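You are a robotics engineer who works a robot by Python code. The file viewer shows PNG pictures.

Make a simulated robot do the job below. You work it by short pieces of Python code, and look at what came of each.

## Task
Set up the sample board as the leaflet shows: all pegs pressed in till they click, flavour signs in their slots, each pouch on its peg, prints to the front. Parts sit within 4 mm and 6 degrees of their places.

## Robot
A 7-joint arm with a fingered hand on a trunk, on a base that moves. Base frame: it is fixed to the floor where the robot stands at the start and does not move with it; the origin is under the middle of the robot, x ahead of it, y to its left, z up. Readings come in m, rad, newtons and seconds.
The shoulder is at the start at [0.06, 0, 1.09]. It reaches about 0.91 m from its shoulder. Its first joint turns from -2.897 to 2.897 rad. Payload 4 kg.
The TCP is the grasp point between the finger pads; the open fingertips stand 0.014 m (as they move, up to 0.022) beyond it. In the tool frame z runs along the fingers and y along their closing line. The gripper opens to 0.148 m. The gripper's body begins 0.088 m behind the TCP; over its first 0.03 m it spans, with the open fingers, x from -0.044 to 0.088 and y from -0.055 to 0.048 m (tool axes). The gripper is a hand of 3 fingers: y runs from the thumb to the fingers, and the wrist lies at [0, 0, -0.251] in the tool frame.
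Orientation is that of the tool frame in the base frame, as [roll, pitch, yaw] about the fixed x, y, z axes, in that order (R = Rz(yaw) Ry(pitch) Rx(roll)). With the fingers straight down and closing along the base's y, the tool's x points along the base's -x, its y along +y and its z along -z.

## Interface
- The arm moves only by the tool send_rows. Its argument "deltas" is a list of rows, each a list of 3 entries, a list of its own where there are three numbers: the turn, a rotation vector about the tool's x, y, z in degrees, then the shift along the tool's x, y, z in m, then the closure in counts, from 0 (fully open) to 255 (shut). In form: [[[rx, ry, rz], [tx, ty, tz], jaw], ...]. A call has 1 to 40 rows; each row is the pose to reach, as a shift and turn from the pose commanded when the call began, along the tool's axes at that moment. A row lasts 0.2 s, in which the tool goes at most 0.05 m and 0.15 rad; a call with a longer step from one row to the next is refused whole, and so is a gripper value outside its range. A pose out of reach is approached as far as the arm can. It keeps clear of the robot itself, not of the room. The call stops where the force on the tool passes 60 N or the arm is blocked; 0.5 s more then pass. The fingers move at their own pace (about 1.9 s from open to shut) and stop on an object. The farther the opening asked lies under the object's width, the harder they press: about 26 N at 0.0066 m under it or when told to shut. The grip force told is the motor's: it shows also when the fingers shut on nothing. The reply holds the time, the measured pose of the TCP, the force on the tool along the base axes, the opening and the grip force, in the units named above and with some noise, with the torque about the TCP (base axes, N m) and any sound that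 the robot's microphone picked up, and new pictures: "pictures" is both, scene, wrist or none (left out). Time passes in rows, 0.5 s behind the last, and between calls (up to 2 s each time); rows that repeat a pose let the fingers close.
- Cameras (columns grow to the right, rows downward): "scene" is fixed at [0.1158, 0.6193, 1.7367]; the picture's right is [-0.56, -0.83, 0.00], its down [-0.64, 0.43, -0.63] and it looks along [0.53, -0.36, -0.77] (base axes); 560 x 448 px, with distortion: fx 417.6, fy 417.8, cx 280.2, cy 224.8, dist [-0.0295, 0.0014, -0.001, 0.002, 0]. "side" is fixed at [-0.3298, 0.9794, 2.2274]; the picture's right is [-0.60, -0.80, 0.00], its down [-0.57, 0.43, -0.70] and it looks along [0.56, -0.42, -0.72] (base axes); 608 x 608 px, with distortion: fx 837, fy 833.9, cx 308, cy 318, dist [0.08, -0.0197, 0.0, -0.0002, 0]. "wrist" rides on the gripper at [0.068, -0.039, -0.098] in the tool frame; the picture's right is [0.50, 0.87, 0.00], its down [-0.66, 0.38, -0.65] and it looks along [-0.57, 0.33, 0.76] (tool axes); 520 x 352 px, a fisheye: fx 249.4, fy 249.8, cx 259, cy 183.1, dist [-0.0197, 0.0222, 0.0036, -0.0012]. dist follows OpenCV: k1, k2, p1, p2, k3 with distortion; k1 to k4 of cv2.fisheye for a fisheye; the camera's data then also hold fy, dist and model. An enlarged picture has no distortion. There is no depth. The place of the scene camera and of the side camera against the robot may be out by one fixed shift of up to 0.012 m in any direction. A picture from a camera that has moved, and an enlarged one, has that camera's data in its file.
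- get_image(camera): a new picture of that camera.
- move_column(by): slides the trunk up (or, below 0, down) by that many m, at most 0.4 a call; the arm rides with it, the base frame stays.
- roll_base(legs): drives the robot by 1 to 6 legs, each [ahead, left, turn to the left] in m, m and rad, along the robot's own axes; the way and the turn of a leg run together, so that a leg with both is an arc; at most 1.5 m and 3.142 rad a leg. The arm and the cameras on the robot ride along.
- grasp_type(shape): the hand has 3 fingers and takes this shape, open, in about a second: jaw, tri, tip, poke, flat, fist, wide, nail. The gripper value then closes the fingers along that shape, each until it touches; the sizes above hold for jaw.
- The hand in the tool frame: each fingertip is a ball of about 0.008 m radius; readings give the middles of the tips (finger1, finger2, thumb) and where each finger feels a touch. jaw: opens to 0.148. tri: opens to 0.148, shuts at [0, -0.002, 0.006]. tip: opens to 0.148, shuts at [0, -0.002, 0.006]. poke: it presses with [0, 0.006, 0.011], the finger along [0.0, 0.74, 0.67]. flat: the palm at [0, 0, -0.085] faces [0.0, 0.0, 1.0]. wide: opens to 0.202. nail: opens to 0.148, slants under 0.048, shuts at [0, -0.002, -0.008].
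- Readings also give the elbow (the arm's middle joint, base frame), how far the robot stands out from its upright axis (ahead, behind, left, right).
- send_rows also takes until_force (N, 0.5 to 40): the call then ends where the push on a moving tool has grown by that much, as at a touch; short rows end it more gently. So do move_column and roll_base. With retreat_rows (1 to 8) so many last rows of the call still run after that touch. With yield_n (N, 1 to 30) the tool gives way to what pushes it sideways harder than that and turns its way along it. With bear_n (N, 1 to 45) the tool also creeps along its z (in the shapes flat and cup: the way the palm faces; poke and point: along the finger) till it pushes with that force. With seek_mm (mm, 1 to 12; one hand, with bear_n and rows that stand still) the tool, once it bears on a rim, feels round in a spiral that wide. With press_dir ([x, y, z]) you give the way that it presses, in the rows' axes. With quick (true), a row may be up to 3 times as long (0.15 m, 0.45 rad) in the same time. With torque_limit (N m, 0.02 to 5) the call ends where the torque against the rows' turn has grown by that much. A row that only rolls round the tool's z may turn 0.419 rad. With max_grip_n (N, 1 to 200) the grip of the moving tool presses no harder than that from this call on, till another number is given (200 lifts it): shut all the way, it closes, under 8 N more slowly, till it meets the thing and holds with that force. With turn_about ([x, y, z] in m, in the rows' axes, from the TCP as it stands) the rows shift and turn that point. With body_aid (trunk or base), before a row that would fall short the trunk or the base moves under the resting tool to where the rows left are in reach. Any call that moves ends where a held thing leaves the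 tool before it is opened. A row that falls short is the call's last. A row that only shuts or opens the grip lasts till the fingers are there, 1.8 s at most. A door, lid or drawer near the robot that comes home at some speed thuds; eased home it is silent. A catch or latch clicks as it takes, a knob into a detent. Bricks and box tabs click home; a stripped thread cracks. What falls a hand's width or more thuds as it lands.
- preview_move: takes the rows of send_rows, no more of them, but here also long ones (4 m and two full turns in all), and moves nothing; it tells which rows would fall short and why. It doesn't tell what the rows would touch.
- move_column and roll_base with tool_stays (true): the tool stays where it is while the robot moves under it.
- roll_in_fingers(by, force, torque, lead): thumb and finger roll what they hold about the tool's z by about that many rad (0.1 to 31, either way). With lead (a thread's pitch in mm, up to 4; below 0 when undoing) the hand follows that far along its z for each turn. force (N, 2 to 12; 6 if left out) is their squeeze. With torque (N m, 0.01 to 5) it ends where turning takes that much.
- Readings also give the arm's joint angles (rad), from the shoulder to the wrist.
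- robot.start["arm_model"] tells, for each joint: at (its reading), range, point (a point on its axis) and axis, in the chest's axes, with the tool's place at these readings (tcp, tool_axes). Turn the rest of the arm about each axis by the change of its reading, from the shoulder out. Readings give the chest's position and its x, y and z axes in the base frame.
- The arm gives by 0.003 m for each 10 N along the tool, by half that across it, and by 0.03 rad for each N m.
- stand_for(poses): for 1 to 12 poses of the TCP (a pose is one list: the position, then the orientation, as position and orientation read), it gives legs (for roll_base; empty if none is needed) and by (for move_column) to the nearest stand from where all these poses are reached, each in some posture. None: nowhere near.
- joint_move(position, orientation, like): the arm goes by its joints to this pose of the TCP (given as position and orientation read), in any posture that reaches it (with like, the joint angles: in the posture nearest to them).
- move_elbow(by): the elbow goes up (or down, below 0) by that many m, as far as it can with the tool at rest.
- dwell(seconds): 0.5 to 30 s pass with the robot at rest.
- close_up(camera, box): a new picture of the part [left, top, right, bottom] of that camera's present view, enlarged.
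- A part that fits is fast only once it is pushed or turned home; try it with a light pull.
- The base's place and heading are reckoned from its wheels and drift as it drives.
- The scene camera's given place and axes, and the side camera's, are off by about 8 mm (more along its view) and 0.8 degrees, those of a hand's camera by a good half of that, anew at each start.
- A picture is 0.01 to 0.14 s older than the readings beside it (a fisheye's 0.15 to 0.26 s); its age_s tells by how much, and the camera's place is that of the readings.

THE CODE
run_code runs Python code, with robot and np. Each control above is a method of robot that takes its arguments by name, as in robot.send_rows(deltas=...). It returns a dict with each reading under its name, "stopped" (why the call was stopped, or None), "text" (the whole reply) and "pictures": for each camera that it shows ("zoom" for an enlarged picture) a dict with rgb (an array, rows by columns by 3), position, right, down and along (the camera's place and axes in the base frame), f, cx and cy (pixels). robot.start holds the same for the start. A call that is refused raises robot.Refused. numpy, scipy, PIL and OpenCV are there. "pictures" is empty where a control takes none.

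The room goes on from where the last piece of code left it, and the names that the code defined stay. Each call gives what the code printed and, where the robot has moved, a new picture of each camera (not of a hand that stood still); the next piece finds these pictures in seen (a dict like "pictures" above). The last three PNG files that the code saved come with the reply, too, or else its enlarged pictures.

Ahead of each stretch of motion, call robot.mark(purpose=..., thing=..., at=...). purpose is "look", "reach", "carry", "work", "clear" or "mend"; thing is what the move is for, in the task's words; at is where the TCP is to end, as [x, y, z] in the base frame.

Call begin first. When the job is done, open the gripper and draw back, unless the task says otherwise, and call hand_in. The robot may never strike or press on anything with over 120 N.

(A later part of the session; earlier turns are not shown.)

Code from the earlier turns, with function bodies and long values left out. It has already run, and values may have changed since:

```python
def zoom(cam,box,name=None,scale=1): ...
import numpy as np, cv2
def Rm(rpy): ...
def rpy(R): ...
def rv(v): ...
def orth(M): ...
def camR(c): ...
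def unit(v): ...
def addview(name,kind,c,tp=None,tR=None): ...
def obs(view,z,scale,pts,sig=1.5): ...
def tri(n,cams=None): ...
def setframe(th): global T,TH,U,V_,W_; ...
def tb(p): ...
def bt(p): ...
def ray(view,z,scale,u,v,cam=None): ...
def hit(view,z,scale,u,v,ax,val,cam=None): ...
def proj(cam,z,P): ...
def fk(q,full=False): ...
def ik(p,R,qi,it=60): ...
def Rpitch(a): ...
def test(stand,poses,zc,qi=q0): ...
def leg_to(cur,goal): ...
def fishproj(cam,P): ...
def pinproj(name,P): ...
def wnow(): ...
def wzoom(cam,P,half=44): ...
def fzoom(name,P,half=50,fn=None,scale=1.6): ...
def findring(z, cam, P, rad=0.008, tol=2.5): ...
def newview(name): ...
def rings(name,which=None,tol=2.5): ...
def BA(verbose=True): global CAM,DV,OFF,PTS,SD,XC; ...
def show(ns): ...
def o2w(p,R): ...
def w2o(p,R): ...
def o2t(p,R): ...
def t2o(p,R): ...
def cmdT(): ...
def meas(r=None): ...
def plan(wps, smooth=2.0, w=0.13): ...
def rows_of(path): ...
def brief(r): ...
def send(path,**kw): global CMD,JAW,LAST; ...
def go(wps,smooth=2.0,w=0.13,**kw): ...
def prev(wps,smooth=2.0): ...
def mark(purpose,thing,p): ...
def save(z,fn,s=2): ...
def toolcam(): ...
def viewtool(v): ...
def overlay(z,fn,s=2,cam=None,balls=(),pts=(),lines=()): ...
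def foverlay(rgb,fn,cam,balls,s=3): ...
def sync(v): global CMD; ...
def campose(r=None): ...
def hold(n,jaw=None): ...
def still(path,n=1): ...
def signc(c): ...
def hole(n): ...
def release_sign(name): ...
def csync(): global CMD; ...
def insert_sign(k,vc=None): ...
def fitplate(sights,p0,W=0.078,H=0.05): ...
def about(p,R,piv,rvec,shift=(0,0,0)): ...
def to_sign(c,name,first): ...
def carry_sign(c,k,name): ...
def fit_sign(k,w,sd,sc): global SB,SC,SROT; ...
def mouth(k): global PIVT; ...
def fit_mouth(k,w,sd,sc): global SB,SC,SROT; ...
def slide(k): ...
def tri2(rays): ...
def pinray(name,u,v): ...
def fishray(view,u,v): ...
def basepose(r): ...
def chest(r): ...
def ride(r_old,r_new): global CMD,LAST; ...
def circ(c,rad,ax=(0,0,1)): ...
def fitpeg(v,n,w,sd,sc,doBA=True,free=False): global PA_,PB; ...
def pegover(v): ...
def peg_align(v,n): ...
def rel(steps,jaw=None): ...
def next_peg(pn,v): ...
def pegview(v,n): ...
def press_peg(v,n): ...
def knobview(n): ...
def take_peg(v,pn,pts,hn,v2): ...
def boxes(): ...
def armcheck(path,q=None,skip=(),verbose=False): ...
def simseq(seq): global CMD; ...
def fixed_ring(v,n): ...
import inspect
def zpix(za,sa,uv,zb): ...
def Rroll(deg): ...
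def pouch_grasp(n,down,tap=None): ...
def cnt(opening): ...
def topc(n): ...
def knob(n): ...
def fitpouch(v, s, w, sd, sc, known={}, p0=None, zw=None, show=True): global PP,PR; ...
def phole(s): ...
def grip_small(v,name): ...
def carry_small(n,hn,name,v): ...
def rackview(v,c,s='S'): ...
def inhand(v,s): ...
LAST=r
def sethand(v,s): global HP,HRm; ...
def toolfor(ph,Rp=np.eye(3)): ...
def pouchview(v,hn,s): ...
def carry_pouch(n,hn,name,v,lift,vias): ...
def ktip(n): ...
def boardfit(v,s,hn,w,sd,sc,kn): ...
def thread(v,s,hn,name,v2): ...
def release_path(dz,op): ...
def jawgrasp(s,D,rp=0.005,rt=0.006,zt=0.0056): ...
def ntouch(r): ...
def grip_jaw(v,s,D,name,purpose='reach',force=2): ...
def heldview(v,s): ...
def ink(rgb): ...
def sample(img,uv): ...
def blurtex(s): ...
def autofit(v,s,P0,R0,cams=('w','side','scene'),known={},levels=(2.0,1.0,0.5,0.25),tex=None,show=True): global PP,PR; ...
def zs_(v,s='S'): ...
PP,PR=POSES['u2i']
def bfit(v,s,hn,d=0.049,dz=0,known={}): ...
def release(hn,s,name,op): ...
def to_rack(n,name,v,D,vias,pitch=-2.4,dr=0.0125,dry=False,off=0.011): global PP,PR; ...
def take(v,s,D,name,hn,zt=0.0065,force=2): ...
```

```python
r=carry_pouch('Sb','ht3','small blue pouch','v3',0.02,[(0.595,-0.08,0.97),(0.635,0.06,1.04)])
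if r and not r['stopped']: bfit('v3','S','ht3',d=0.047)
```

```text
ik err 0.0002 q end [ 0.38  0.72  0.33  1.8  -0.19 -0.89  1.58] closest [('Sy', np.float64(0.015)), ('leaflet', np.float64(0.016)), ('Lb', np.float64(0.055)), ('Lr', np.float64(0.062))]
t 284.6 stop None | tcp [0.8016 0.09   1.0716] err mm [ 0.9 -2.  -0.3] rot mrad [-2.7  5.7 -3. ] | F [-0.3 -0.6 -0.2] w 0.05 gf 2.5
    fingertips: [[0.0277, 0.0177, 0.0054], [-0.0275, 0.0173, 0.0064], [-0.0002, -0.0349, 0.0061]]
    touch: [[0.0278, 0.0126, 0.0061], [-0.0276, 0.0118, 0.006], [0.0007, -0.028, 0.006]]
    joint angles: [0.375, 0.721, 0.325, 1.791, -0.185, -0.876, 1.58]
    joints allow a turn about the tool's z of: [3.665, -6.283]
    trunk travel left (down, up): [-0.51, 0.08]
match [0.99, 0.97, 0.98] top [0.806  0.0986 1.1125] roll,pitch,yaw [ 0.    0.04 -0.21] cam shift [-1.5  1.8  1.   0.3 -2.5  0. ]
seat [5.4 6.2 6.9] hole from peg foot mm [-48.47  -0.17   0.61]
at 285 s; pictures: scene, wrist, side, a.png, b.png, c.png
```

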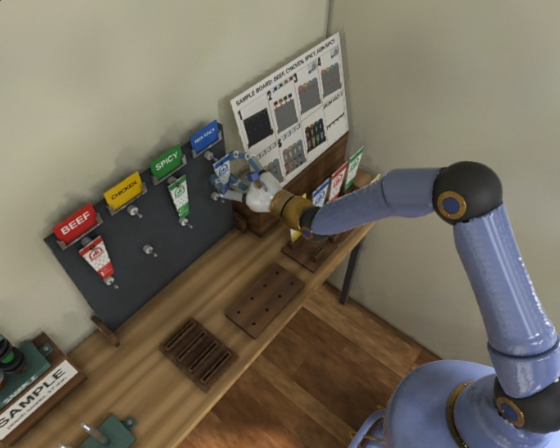

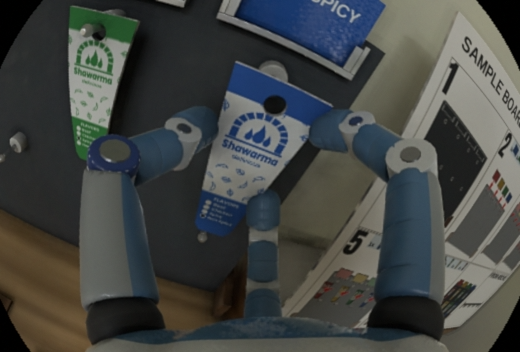

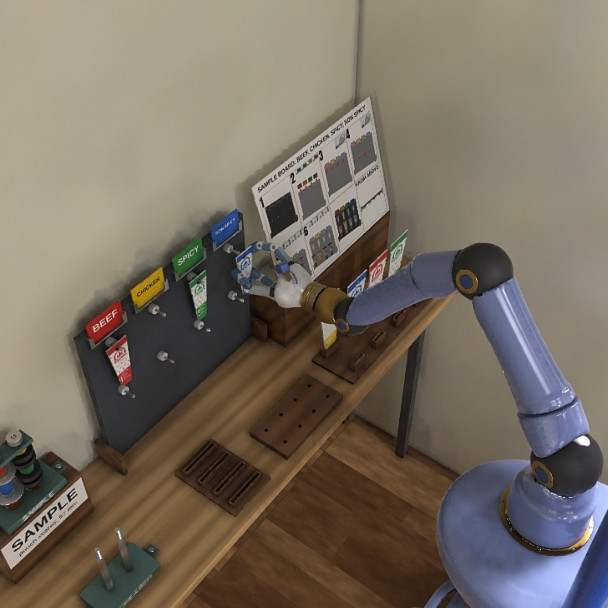

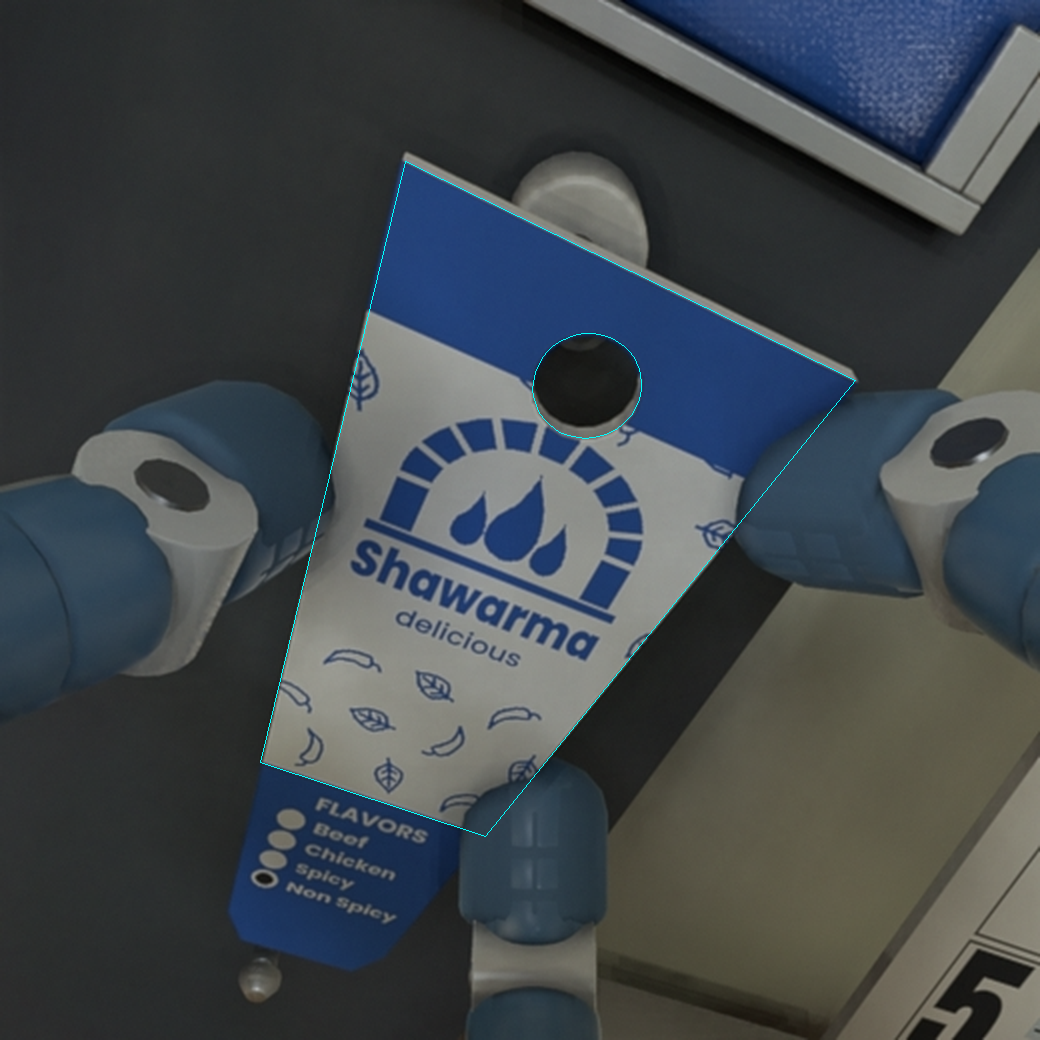

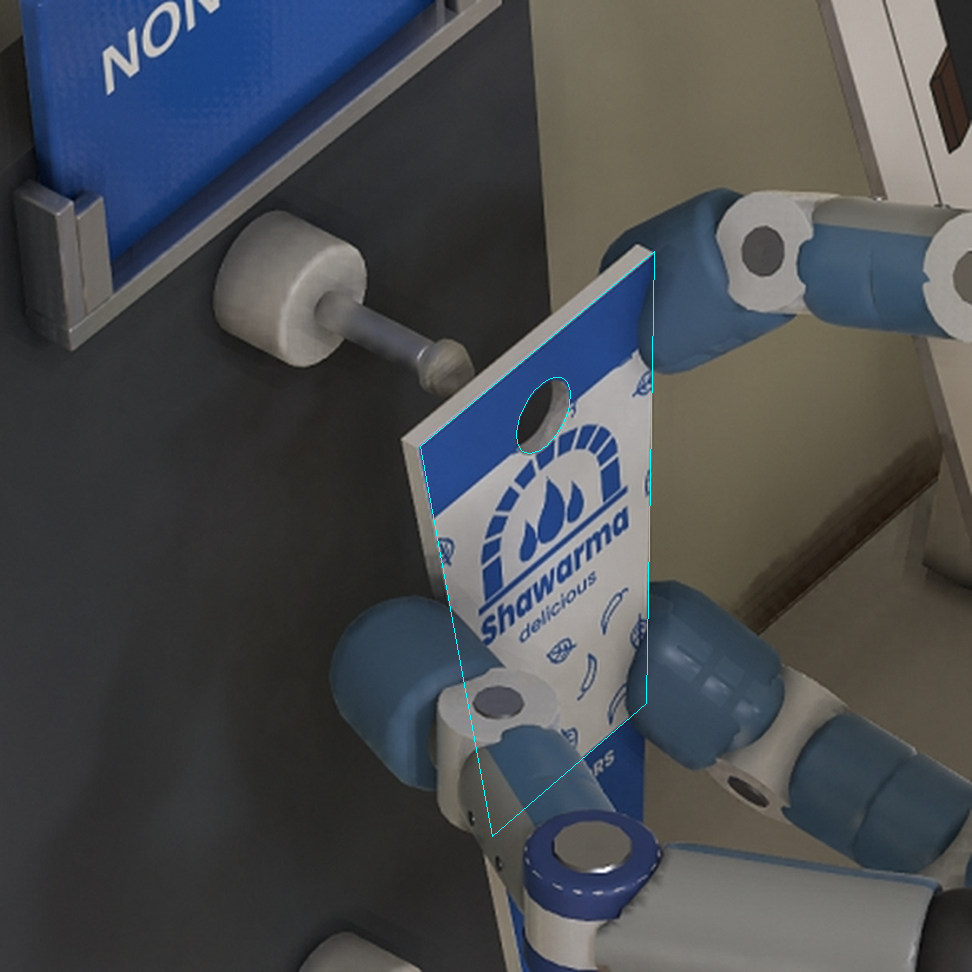

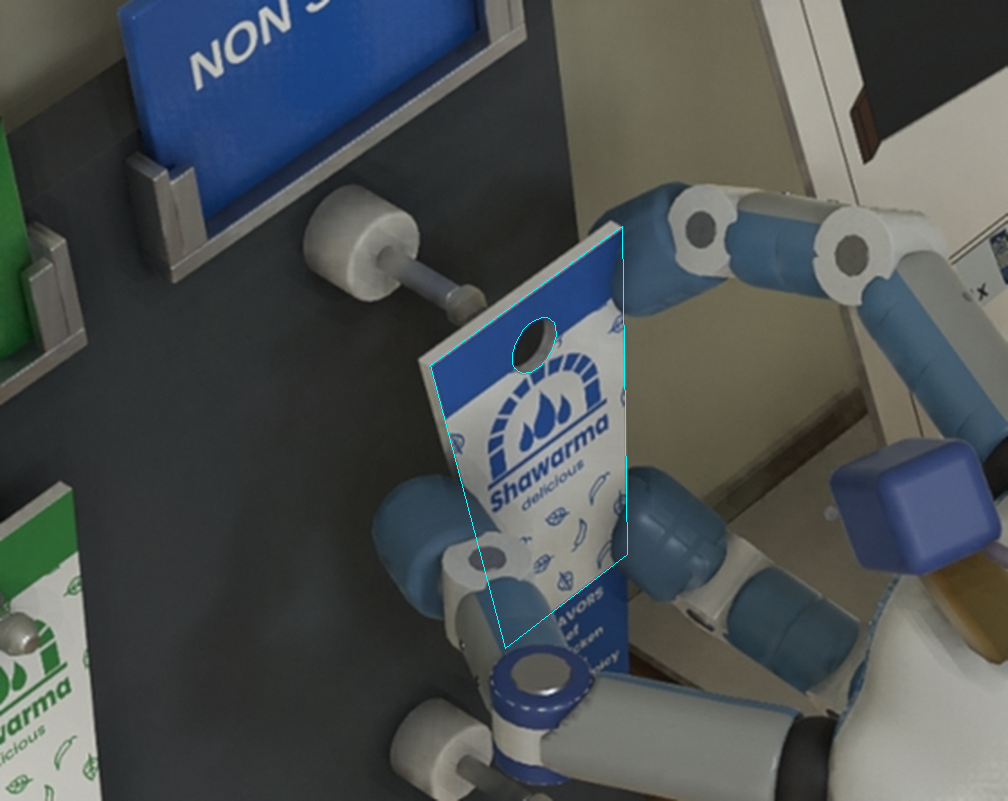

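```python
bfit('v3','S','ht3',d=0.0485,dz=0.0005,known=dict(khb3=(260,978)))
r=thread('v3','S','ht3','small blue pouch','v3b')
if r and not r['stopped']: bfit('v3b','S','ht3',d=0.021,dz=-0.002)
```

```text
match [0.99, 0.97, 0.98] top [0.8061 0.0985 1.1123] roll,pitch,yaw [-0.03  0.08 -0.22] cam shift [-1.3  1.6  0.8 -1.3 -0.9 -0.5]
seat [5.4 6.2 6.8] hole from peg foot mm [-48.3   -0.32   0.41]
sync [ 0.7 -0.4  0. ] [-5.   2.5 -1.7]
t 287.0 stop None | tcp [0.8302 0.0911 1.0669] err mm [ 1.4 -0.9 -2. ] rot mrad [-1.2  3.1 -3.2] | F [-0.2 -0.7  1.3] w 0.0499 gf 2.1
    fingertips: [[0.0277, 0.0177, 0.0054], [-0.0275, 0.0173, 0.0064], [-0.0002, -0.0349, 0.0061]]
    touch: [[0.029, 0.0136, 0.0062], [-0.0278, 0.0114, 0.0058], [0.0005, -0.0276, 0.006]]
    joint angles: [0.354, 0.789, 0.325, 1.669, -0.187, -0.82, 1.573]
    joints allow a turn about the tool's z of: [3.665, -6.283]
    trunk travel left (down, up): [-0.51, 0.08]
match [0.99, 0.95, 0.95] top [0.8338 0.0975 1.1093] roll,pitch,yaw [ 0.12 -0.18 -0.21] cam shift [-1.6 -0.2  0.4  0.1 -4.4  0.5]
seat [5.2 6.1 6.7] hole from peg foot mm [-20.58  -1.27  -2.56]
at 287 s; pictures: scene, wrist, side, a.png, b.png, c.png
```

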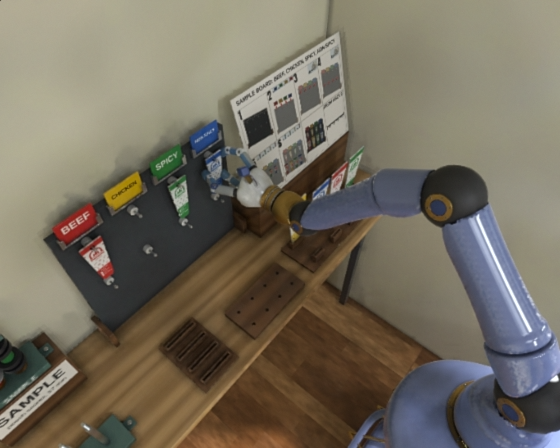

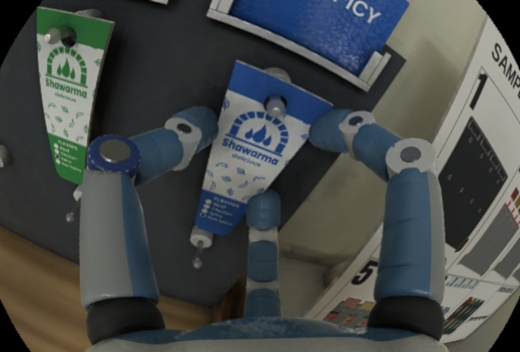

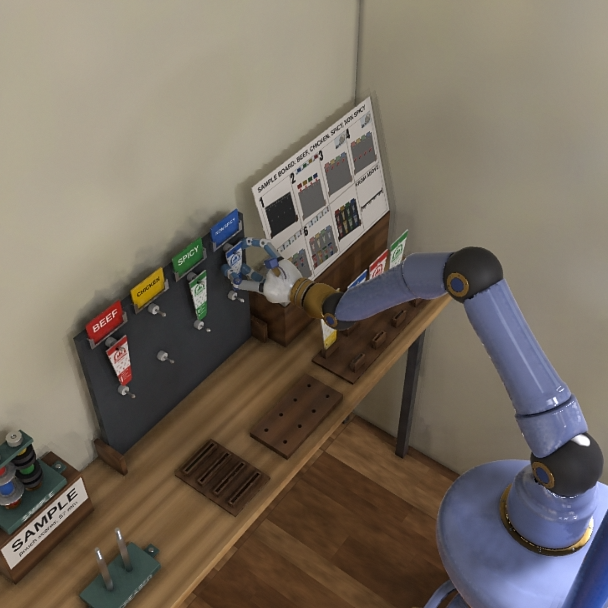

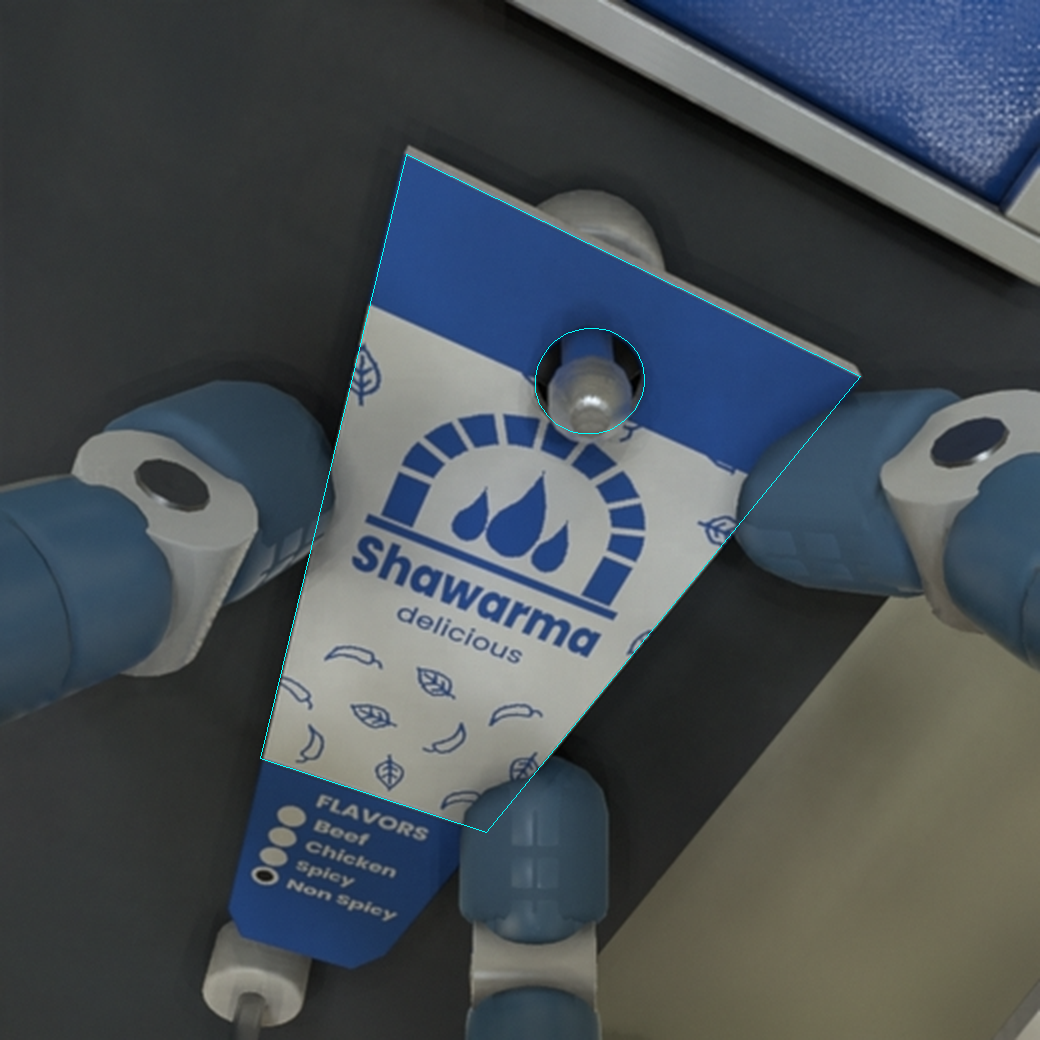

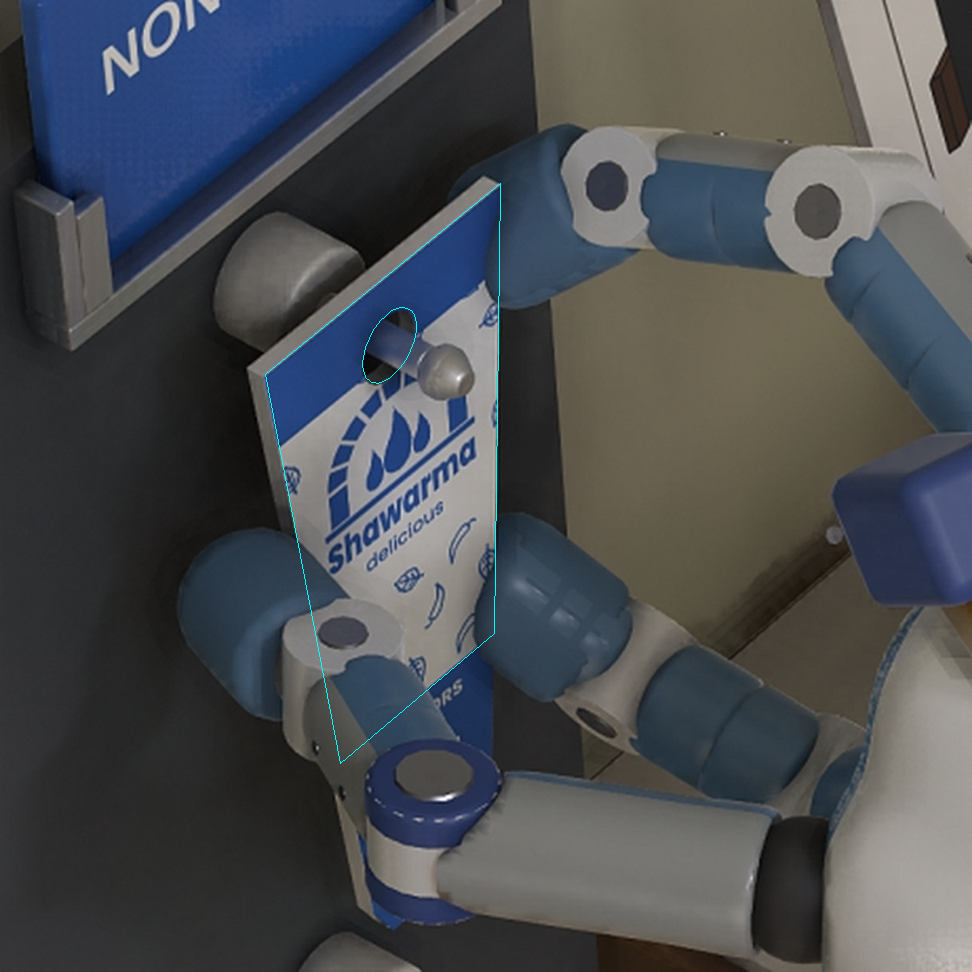

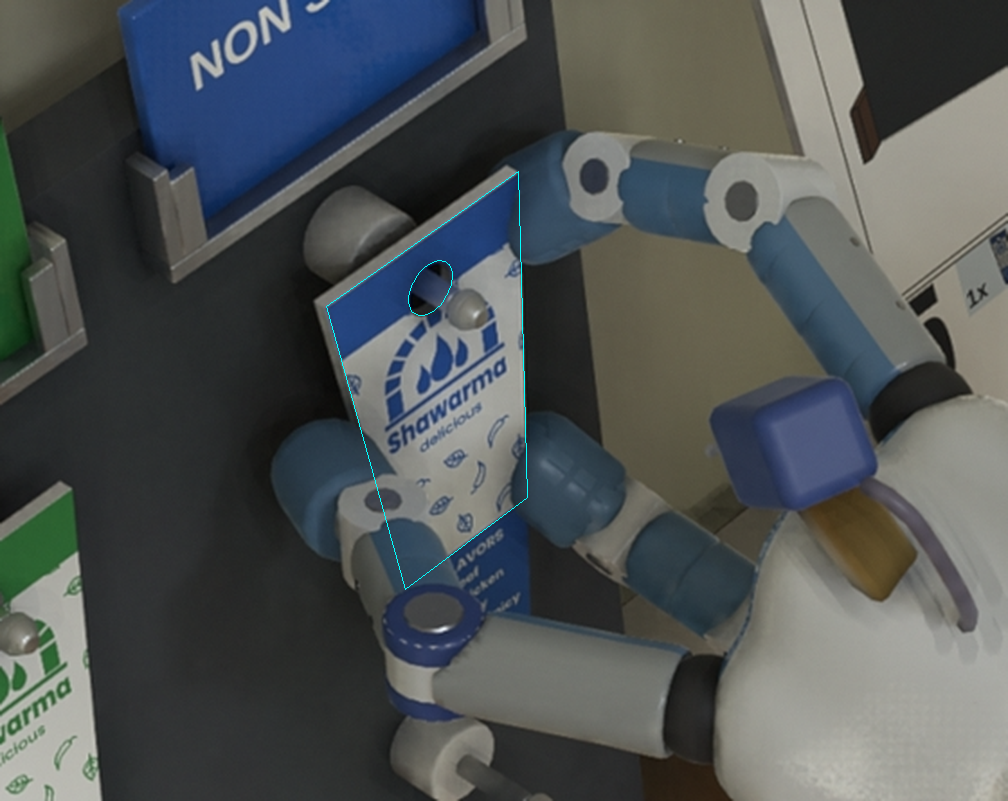

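```python
r=release('ht3','S','small blue pouch',0.076)
pouchview('v3c','ht3','S'); q=bfit('v3c','S','ht3',d=0.021,dz=-0.003)
r=to_rack('Sy','small yellow pouch','u4',0.039,[(0.63,0.06,1.035),(0.555,-0.20,0.92)],dry=True)
```

```text
settle [-0.4224  1.2696 -0.1391]
t 289.0 stop None | tcp [0.83   0.0926 1.068 ] err mm [ 1.6  0.5 -0.6] rot mrad [ 2.6  4.9 -6.1] | F [0.2 0.2 0.1] w 0.0748 gf 0.0
    fingertips: [[0.0396, 0.0234, 0.0059], [-0.0392, 0.0229, 0.006], [-0.0005, -0.0454, 0.0065]]
    joint angles: [0.354, 0.787, 0.325, 1.672, -0.185, -0.822, 1.571]
    joints allow a turn about the tool's z of: [3.665, -6.283]
    trunk travel left (down, up): [-0.51, 0.08]
match [0.99, 0.97, 0.95] top [0.8334 0.0997 1.1095] roll,pitch,yaw [-0.42 -0.97 -0.11] cam shift [-1.7 -0.3  0.2 -0.5 -3.1  0.2]
seat [5.6 7.4 7.4] hole from peg foot mm [-20.84   0.84  -2.36]
r 0.03456665645685582 opening 0.07813331291371163
ik err 0.0002 q end [ 1.    1.3  -0.09  1.41 -1.02 -1.46  2.08] closest [('leaflet', np.float64(0.015)), ('Ly', np.float64(0.059)), ('Lb', np.float64(0.061)), ('Lg', np.float64(0.073))]
every row is in reach
fingertips at the last pose, as now bent (base frame): [[0.647, -0.145, 0.894], [0.647, -0.135, 0.817], [0.628, -0.076, 0.863]]
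at 289 s; pictures: scene, wrist, side, a.png, b.png, c.png
```

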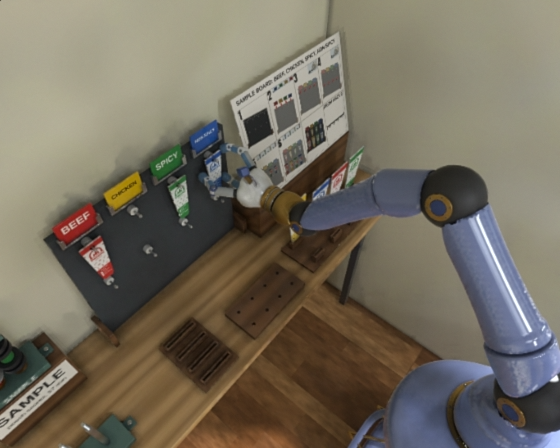

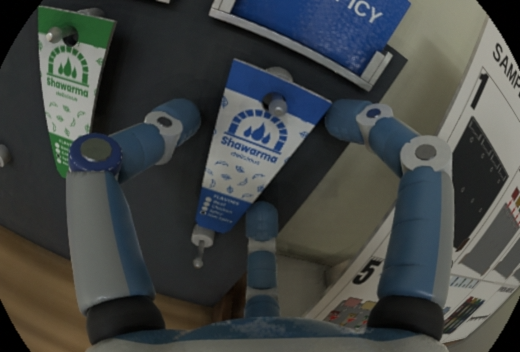

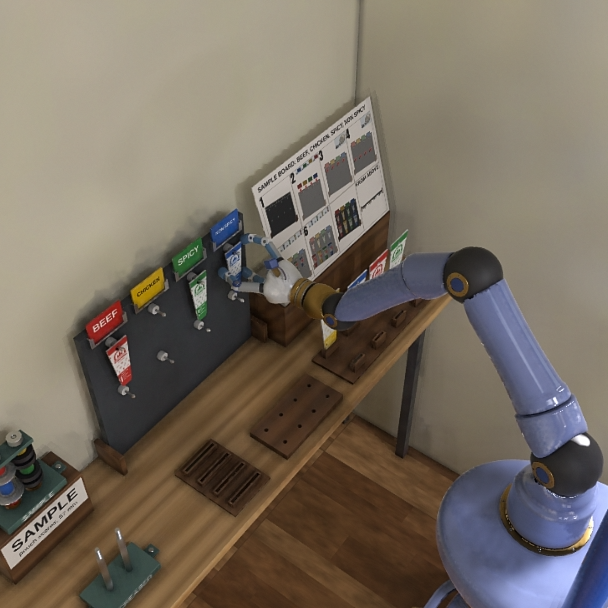

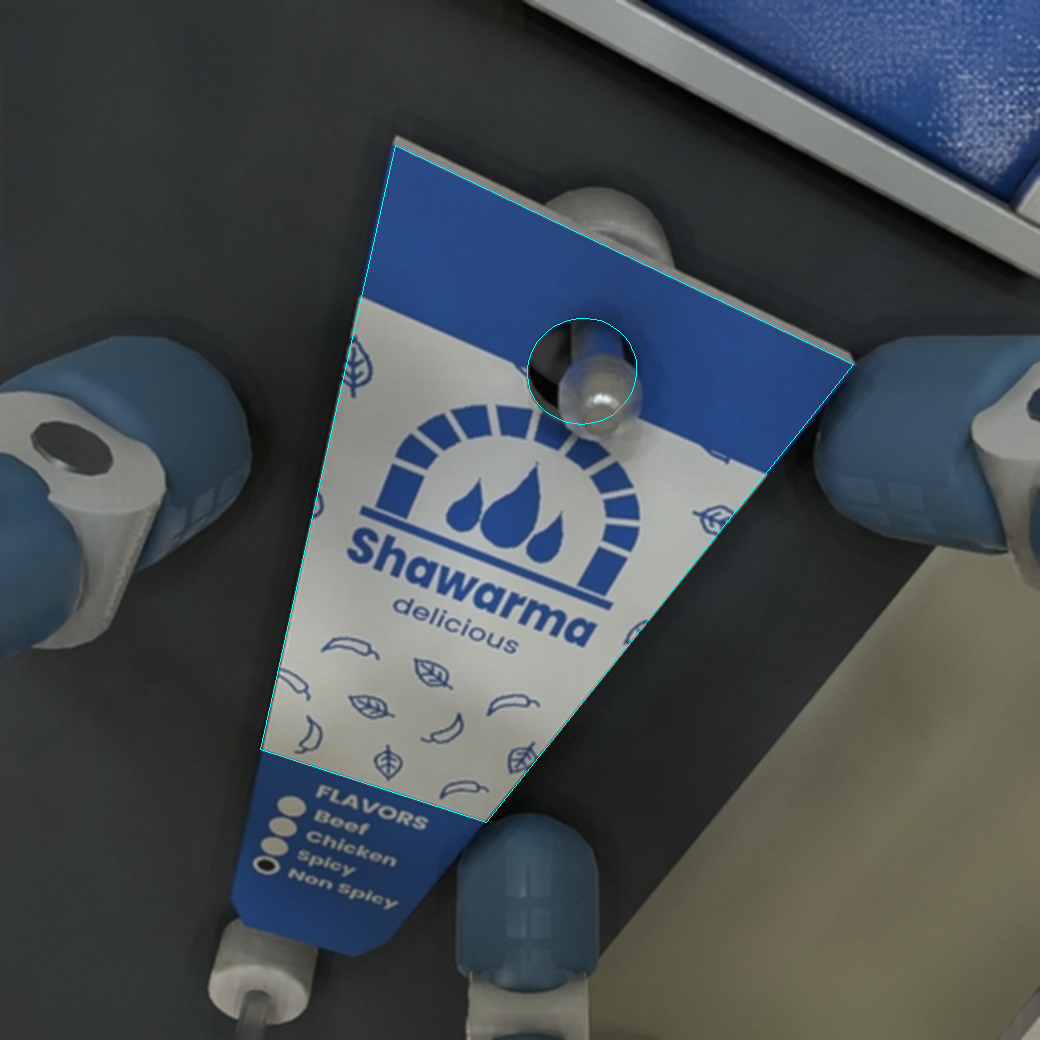

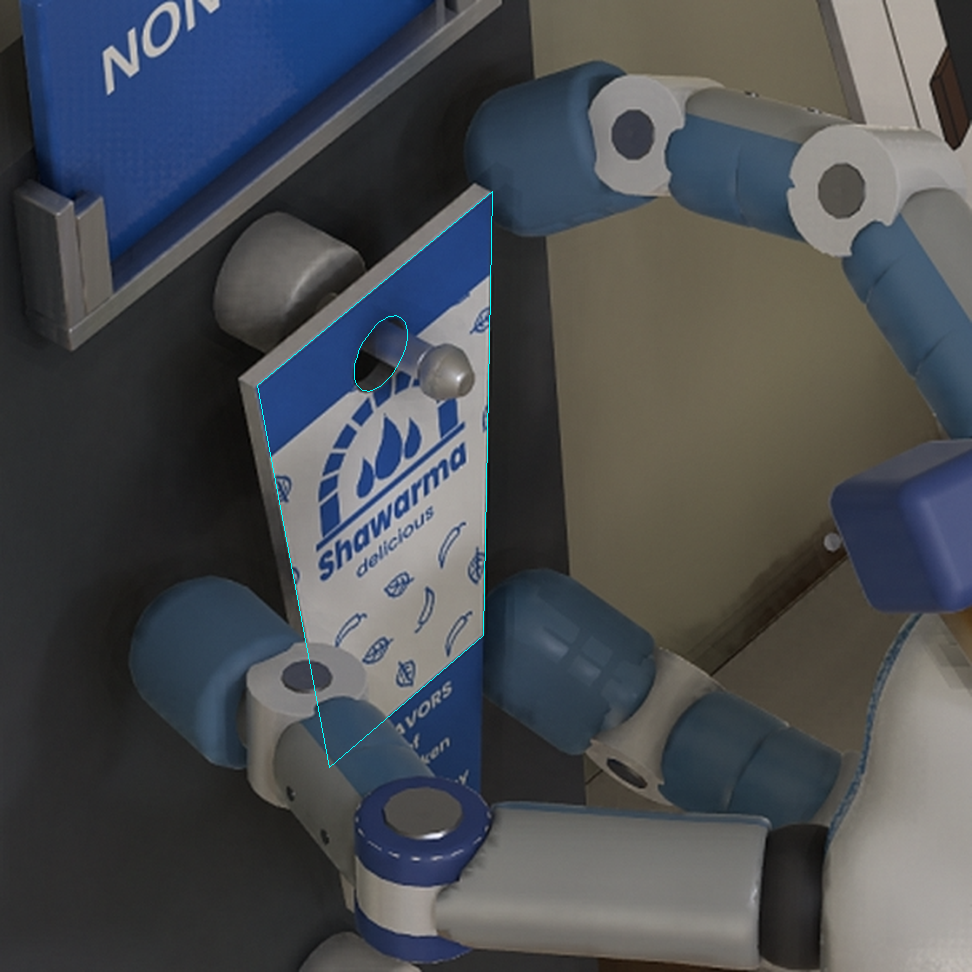

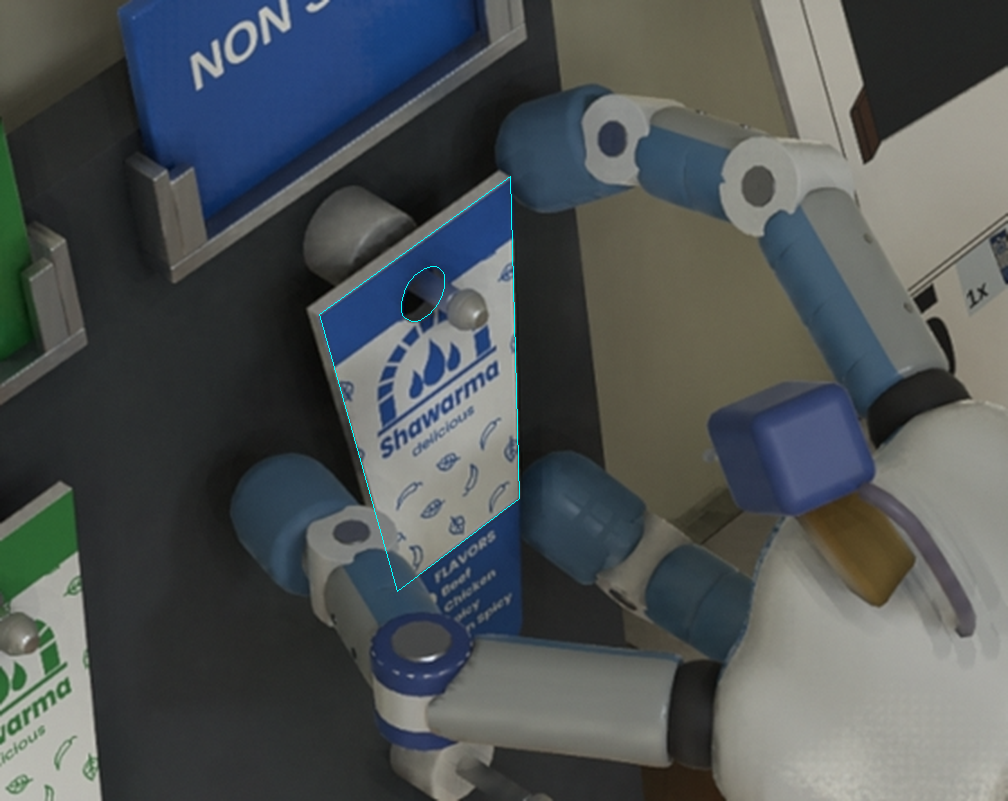

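```python
_boxes=boxes
def boxes():
    B=_boxes(); B['wall']=(np.array([-1,-0.6,0]),np.array([0.9,-0.42,2.])); return B
src=inspect.getsource(to_rack).replace("w1=[(p+[-0.014,0,0],None,None,0.008),(p+[-0.05,0,0],None,None,0.022)]","w1=[(p+[-0.002,-0.0015,0],None,None,0.004),(p+[-0.014,-0.002,0],None,None,0.008),(p+[-0.05,0,0],None,None,0.022)]")
exec(src)
r=to_rack('Sy','small yellow pouch','u4',0.039,[(0.63,0.06,1.035),(0.555,-0.20,0.92)],dry=True)
```

```text
r 0.03456665645685582 opening 0.07813331291371163
ik err 0.0001 q end [ 1.    1.3  -0.09  1.41 -1.02 -1.46  2.08] closest [('leaflet', np.float64(0.013)), ('Ly', np.float64(0.057)), ('Lb', np.float64(0.062)), ('wall', np.float64(0.068))]
every row is in reach
fingertips at the last pose, as now bent (base frame): [[0.647, -0.145, 0.894], [0.647, -0.135, 0.817], [0.628, -0.076, 0.863]]
at 289 s; pictures: scene, wrist, side
```

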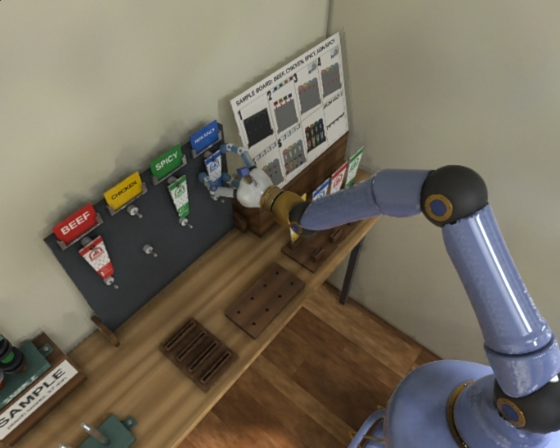

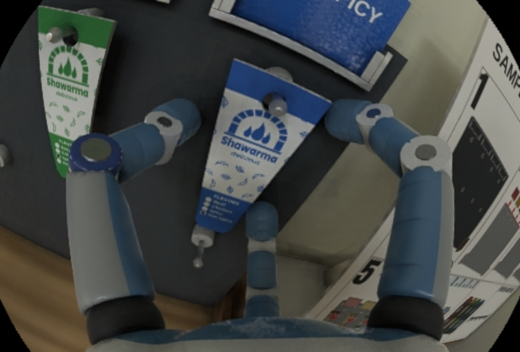

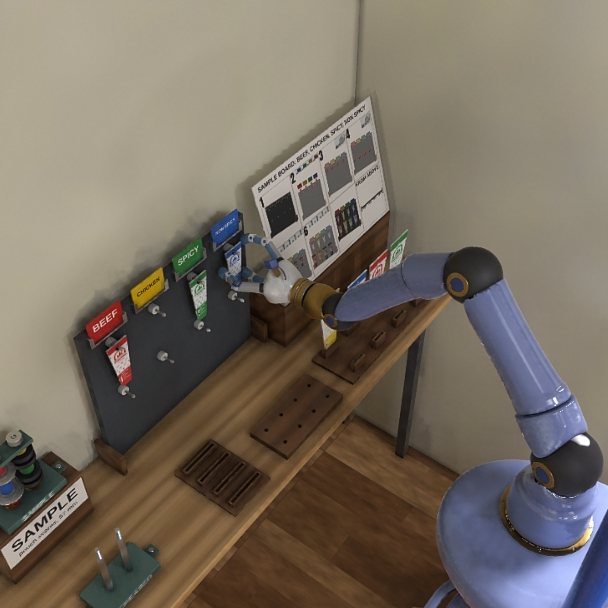

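```python
r=to_rack('Sy','small yellow pouch','u4',0.039,[(0.63,0.06,1.035),(0.555,-0.20,0.92)])
```

```text
r 0.03456665645685582 opening 0.07813331291371163
ik err 0.0001 q end [ 1.    1.3  -0.09  1.41 -1.02 -1.46  2.08] closest [('leaflet', np.float64(0.013)), ('Ly', np.float64(0.057)), ('Lb', np.float64(0.062)), ('wall', np.float64(0.068))]
t 293.8 stop None | tcp [ 0.5804 -0.2912  0.8577] err mm [ 0.2  0.8 -3.7] rot mrad [7.8 0.  4.2] | F [0.4 1.1 0.4] w 0.0774 gf 0.0
    fingertips: [[0.0405, 0.0235, 0.0061], [-0.0404, 0.0225, 0.0059], [0.0002, -0.0472, 0.0066]]
    joint angles: [0.997, 1.312, -0.093, 1.401, -1.019, -1.463, 2.091]
    joints allow a turn about the tool's z of: [1.047, -6.109]
    trunk travel left (down, up): [-0.51, 0.08]
match [0.99, 0.98, 0.94] top [ 0.5952 -0.2848  0.8998] roll,pitch,yaw [-0.01 -2.48 -0.01] cam shift [-1.1 -1.8 -3.3 -1.1 -0.2  0.6]
seat [19.1 19.1 19.2]
at 294 s; pictures: scene, wrist, side, a.png, b.png, c.png
```

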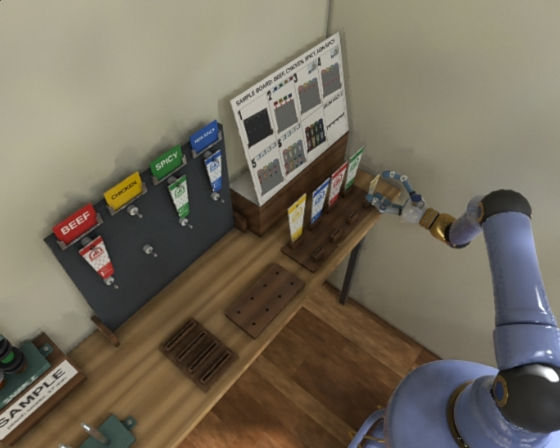

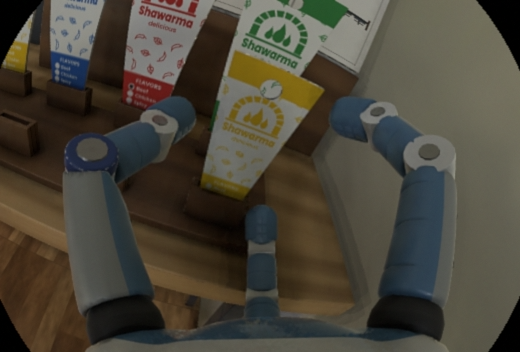

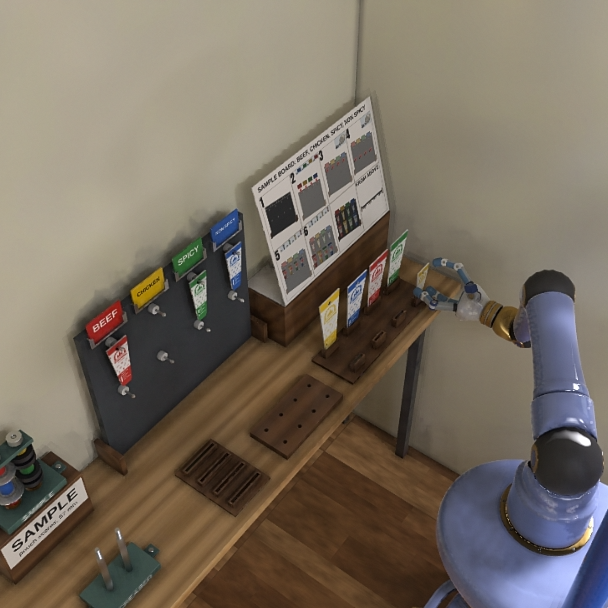

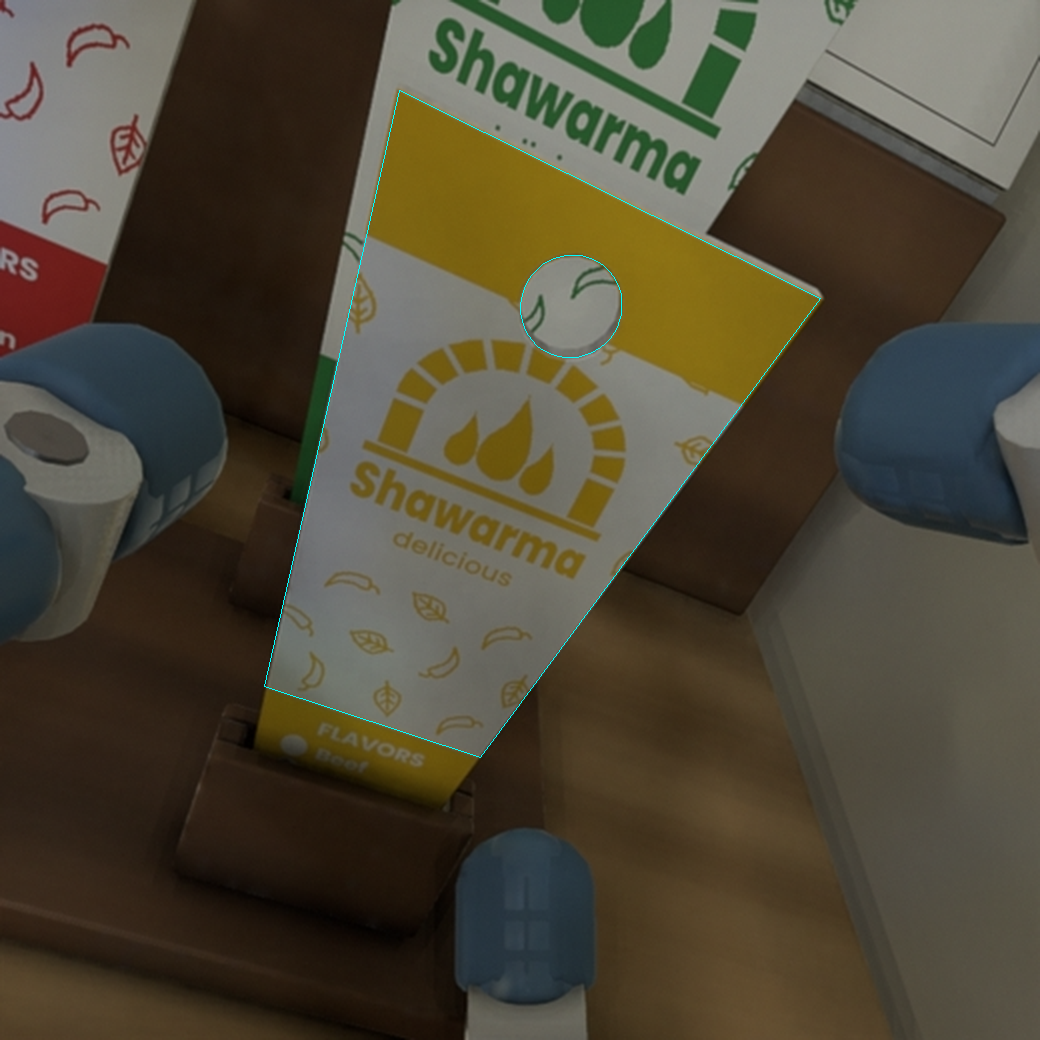

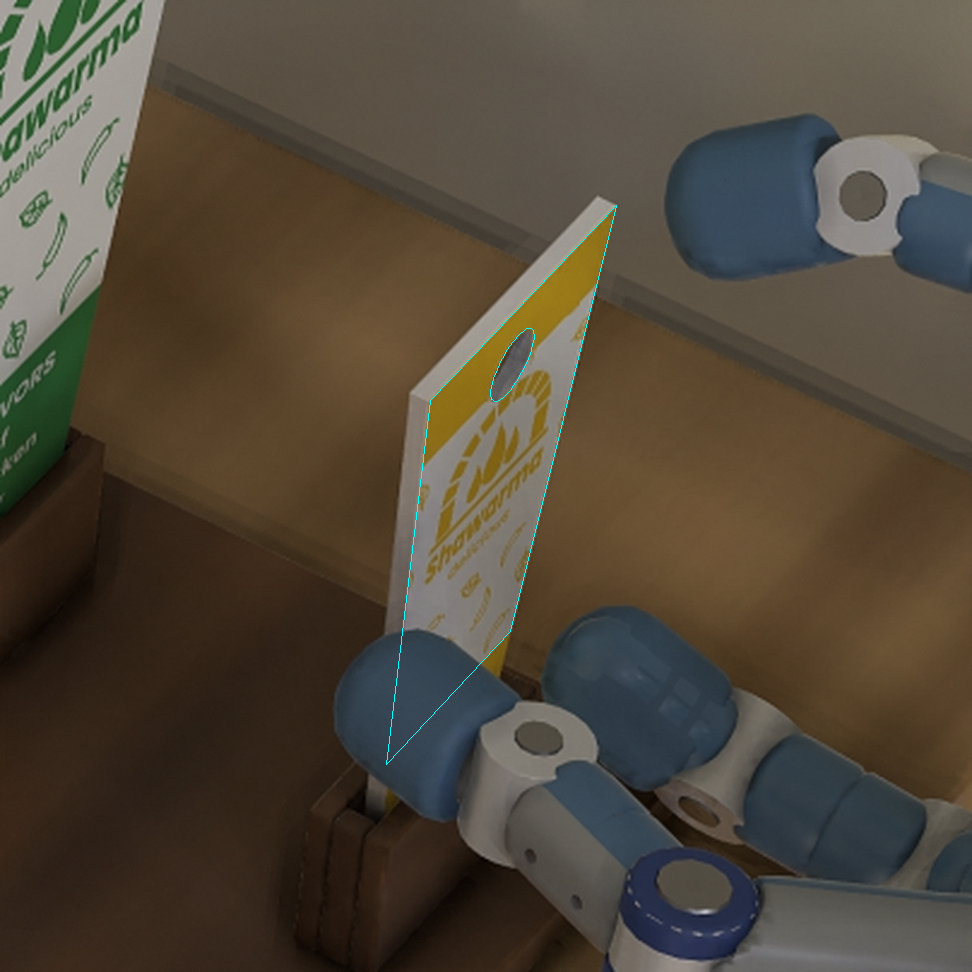

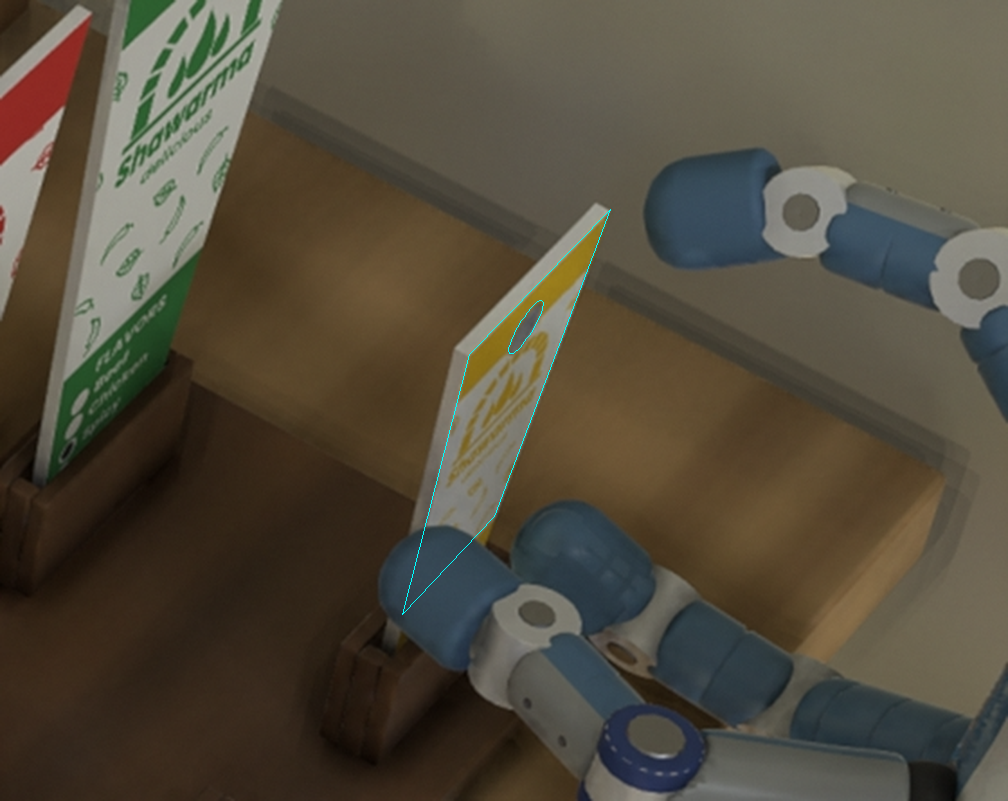

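```python
def take(v,s,D,name,hn,zt=0.0065,force=2,over=0.0006):
    sync(v); G,R,r_=jawgrasp(s,D,zt=zt+over); n=PR[:,0]; print('from',np.round((cmdT()[0]-G)*1000,1))
    mark('reach',name,G)
    r=send(still(plan([(G-n*0.005,R,None,0.006),(G,None,None,0.003)],1,w=0.03)))
    heldview(v+'a',s); q=autofit(v+'a',s,PP,PR); z=zs_(v+'a',s); print('seat',z,'off',np.round((jawgrasp(s,D,zt=zt)[0]-viewtool(v+'a')[0])*1000,1))
    if q<0.8 or z.min()<4 or z.max()>9: print('ODD'); return
    if z.min()<5.8 or z.max()>7.2:
        sync(v+'a'); G,R,r_=jawgrasp(s,D,zt=zt); r=send(still(plan([(G,R,None,0.003)],0,w=0.03)))
        heldview(v+'b',s); autofit(v+'b',s,PP,PR); z=zs_(v+'b',s); print('seat',z)
        if z.min()<5.6 or z.max()>7.4: print('SEAT?'); return
    r=send(hold(2,255),max_grip_n=force)
    heldview(v+'c',s); autofit(v+'c',s,PP,PR); z=zs_(v+'c',s); print('seat closed',z)
    if z.min()<4.6 or z.max()>7.8 or ntouch(r)<2: print('GRIP?'); return
    p,R=cmdT(); mark('carry',name,hole(hn)+[-0.027,-0.008,-0.03 if s=='S' else -0.048])
    r=send(plan([(p+PR[:,2]*0.010+[-0.0007*np.sign(PR[0,2]),0,0],None,None,0.003)],1))
    heldview(v+'d',s); autofit(v+'d',s,PP+PR[:,2]*0.0105,PR); z=zs_(v+'d',s); print('seat lifted',z); sethand(v+'d',s)
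    return r
r=take('u4','S',0.039,'small yellow pouch','ht1')
```

```text
sync [-0.7 -1.9 -5.4] [ 7.3 -1.5  2.5]
from [-11.9  -1.3  -4.6]
t 295.3 stop None | tcp [ 0.5934 -0.2915  0.8618] err mm [2.1 1.1 1.3] rot mrad [ 1.9  8.  -7.4] | F [ 0.  -0.2  0.4] w 0.0774 gf 0.1
    fingertips: [[0.0405, 0.0235, 0.0061], [-0.0404, 0.0225, 0.0059], [0.0002, -0.0472, 0.0066]]
    joint angles: [0.979, 1.3, -0.084, 1.398, -1.002, -1.431, 2.089]
    joints allow a turn about the tool's z of: [1.047, -6.109]
    trunk travel left (down, up): [-0.51, 0.08]
match [0.99, 0.91, 0.87] top [ 0.5955 -0.2853  0.8992] roll,pitch,yaw [-0.15 -2.48 -0.03] cam shift [ 0.2 -1.4 -2.9 -0.1 -0.1 -0.1]
seat [6.2 6.5 6.1] off [-0.2 -0.3  0.2]
t 297.0 stop None | tcp [ 0.5935 -0.2916  0.8618] err mm [2.2 1.1 1.3] rot mrad [ 3.9  7.5 -8.4] | F [-0.1  0.  -0.3] w 0.0555 gf 1.8
    mean force: [0.02, -0.06, -0.17]
    fingertips: [[0.0273, 0.0172, 0.0053], [-0.0292, 0.0184, 0.0054], [-0.0004, -0.0354, 0.0051]]
    touch: [[0.0282, 0.012, 0.0053], [-0.029, 0.0112, 0.0054], [0.0012, -0.0292, 0.0051]]
    joint angles: [0.979, 1.3, -0.084, 1.398, -1.002, -1.431, 2.089]
    joints allow a turn about the tool's z of: [1.047, -6.109]
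    trunk travel left (down, up): [-0.51, 0.08]
match [0.99, 0.9, 0.87] top [ 0.5944 -0.2856  0.8998] roll,pitch,yaw [ 0.56 -3.2  -0.68] cam shift [ 0.  -1.3 -2.1  0.4  0.2  0. ]
seat closed [5.  6.1 5.8]
t 298.4 stop None | tcp [ 0.5918 -0.2915  0.8716] err mm [0.4 1.3 1.1] rot mrad [ 1.   8.3 -5.4] | F [-0.1 -0.3 -0.3] w 0.0537 gf 2.0
    fingertips: [[0.0273, 0.0172, 0.0053], [-0.0285, 0.0184, 0.0057], [0.0001, -0.0346, 0.0054]]
    touch: [[0.0279, 0.0122, 0.005], [-0.0292, 0.011, 0.0056], [0.001, -0.0295, 0.0068]]
    joint angles: [0.979, 1.274, -0.086, 1.417, -1.004, -1.428, 2.094]
    joints allow a turn about the tool's z of: [1.047, -6.109]
    trunk travel left (down, up): [-0.51, 0.08]
match [0.99, 0.9, 0.88] top [ 0.5946 -0.2856  0.9101] roll,pitch,yaw [ 1.   -3.01 -1.17] cam shift [-1.1 -1.4 -1.8  0.2 -0.7  0.2]
seat lifted [5.  6.  6.2]
at 298 s; pictures: scene, wrist, side, a.png, b.png, c.png
```

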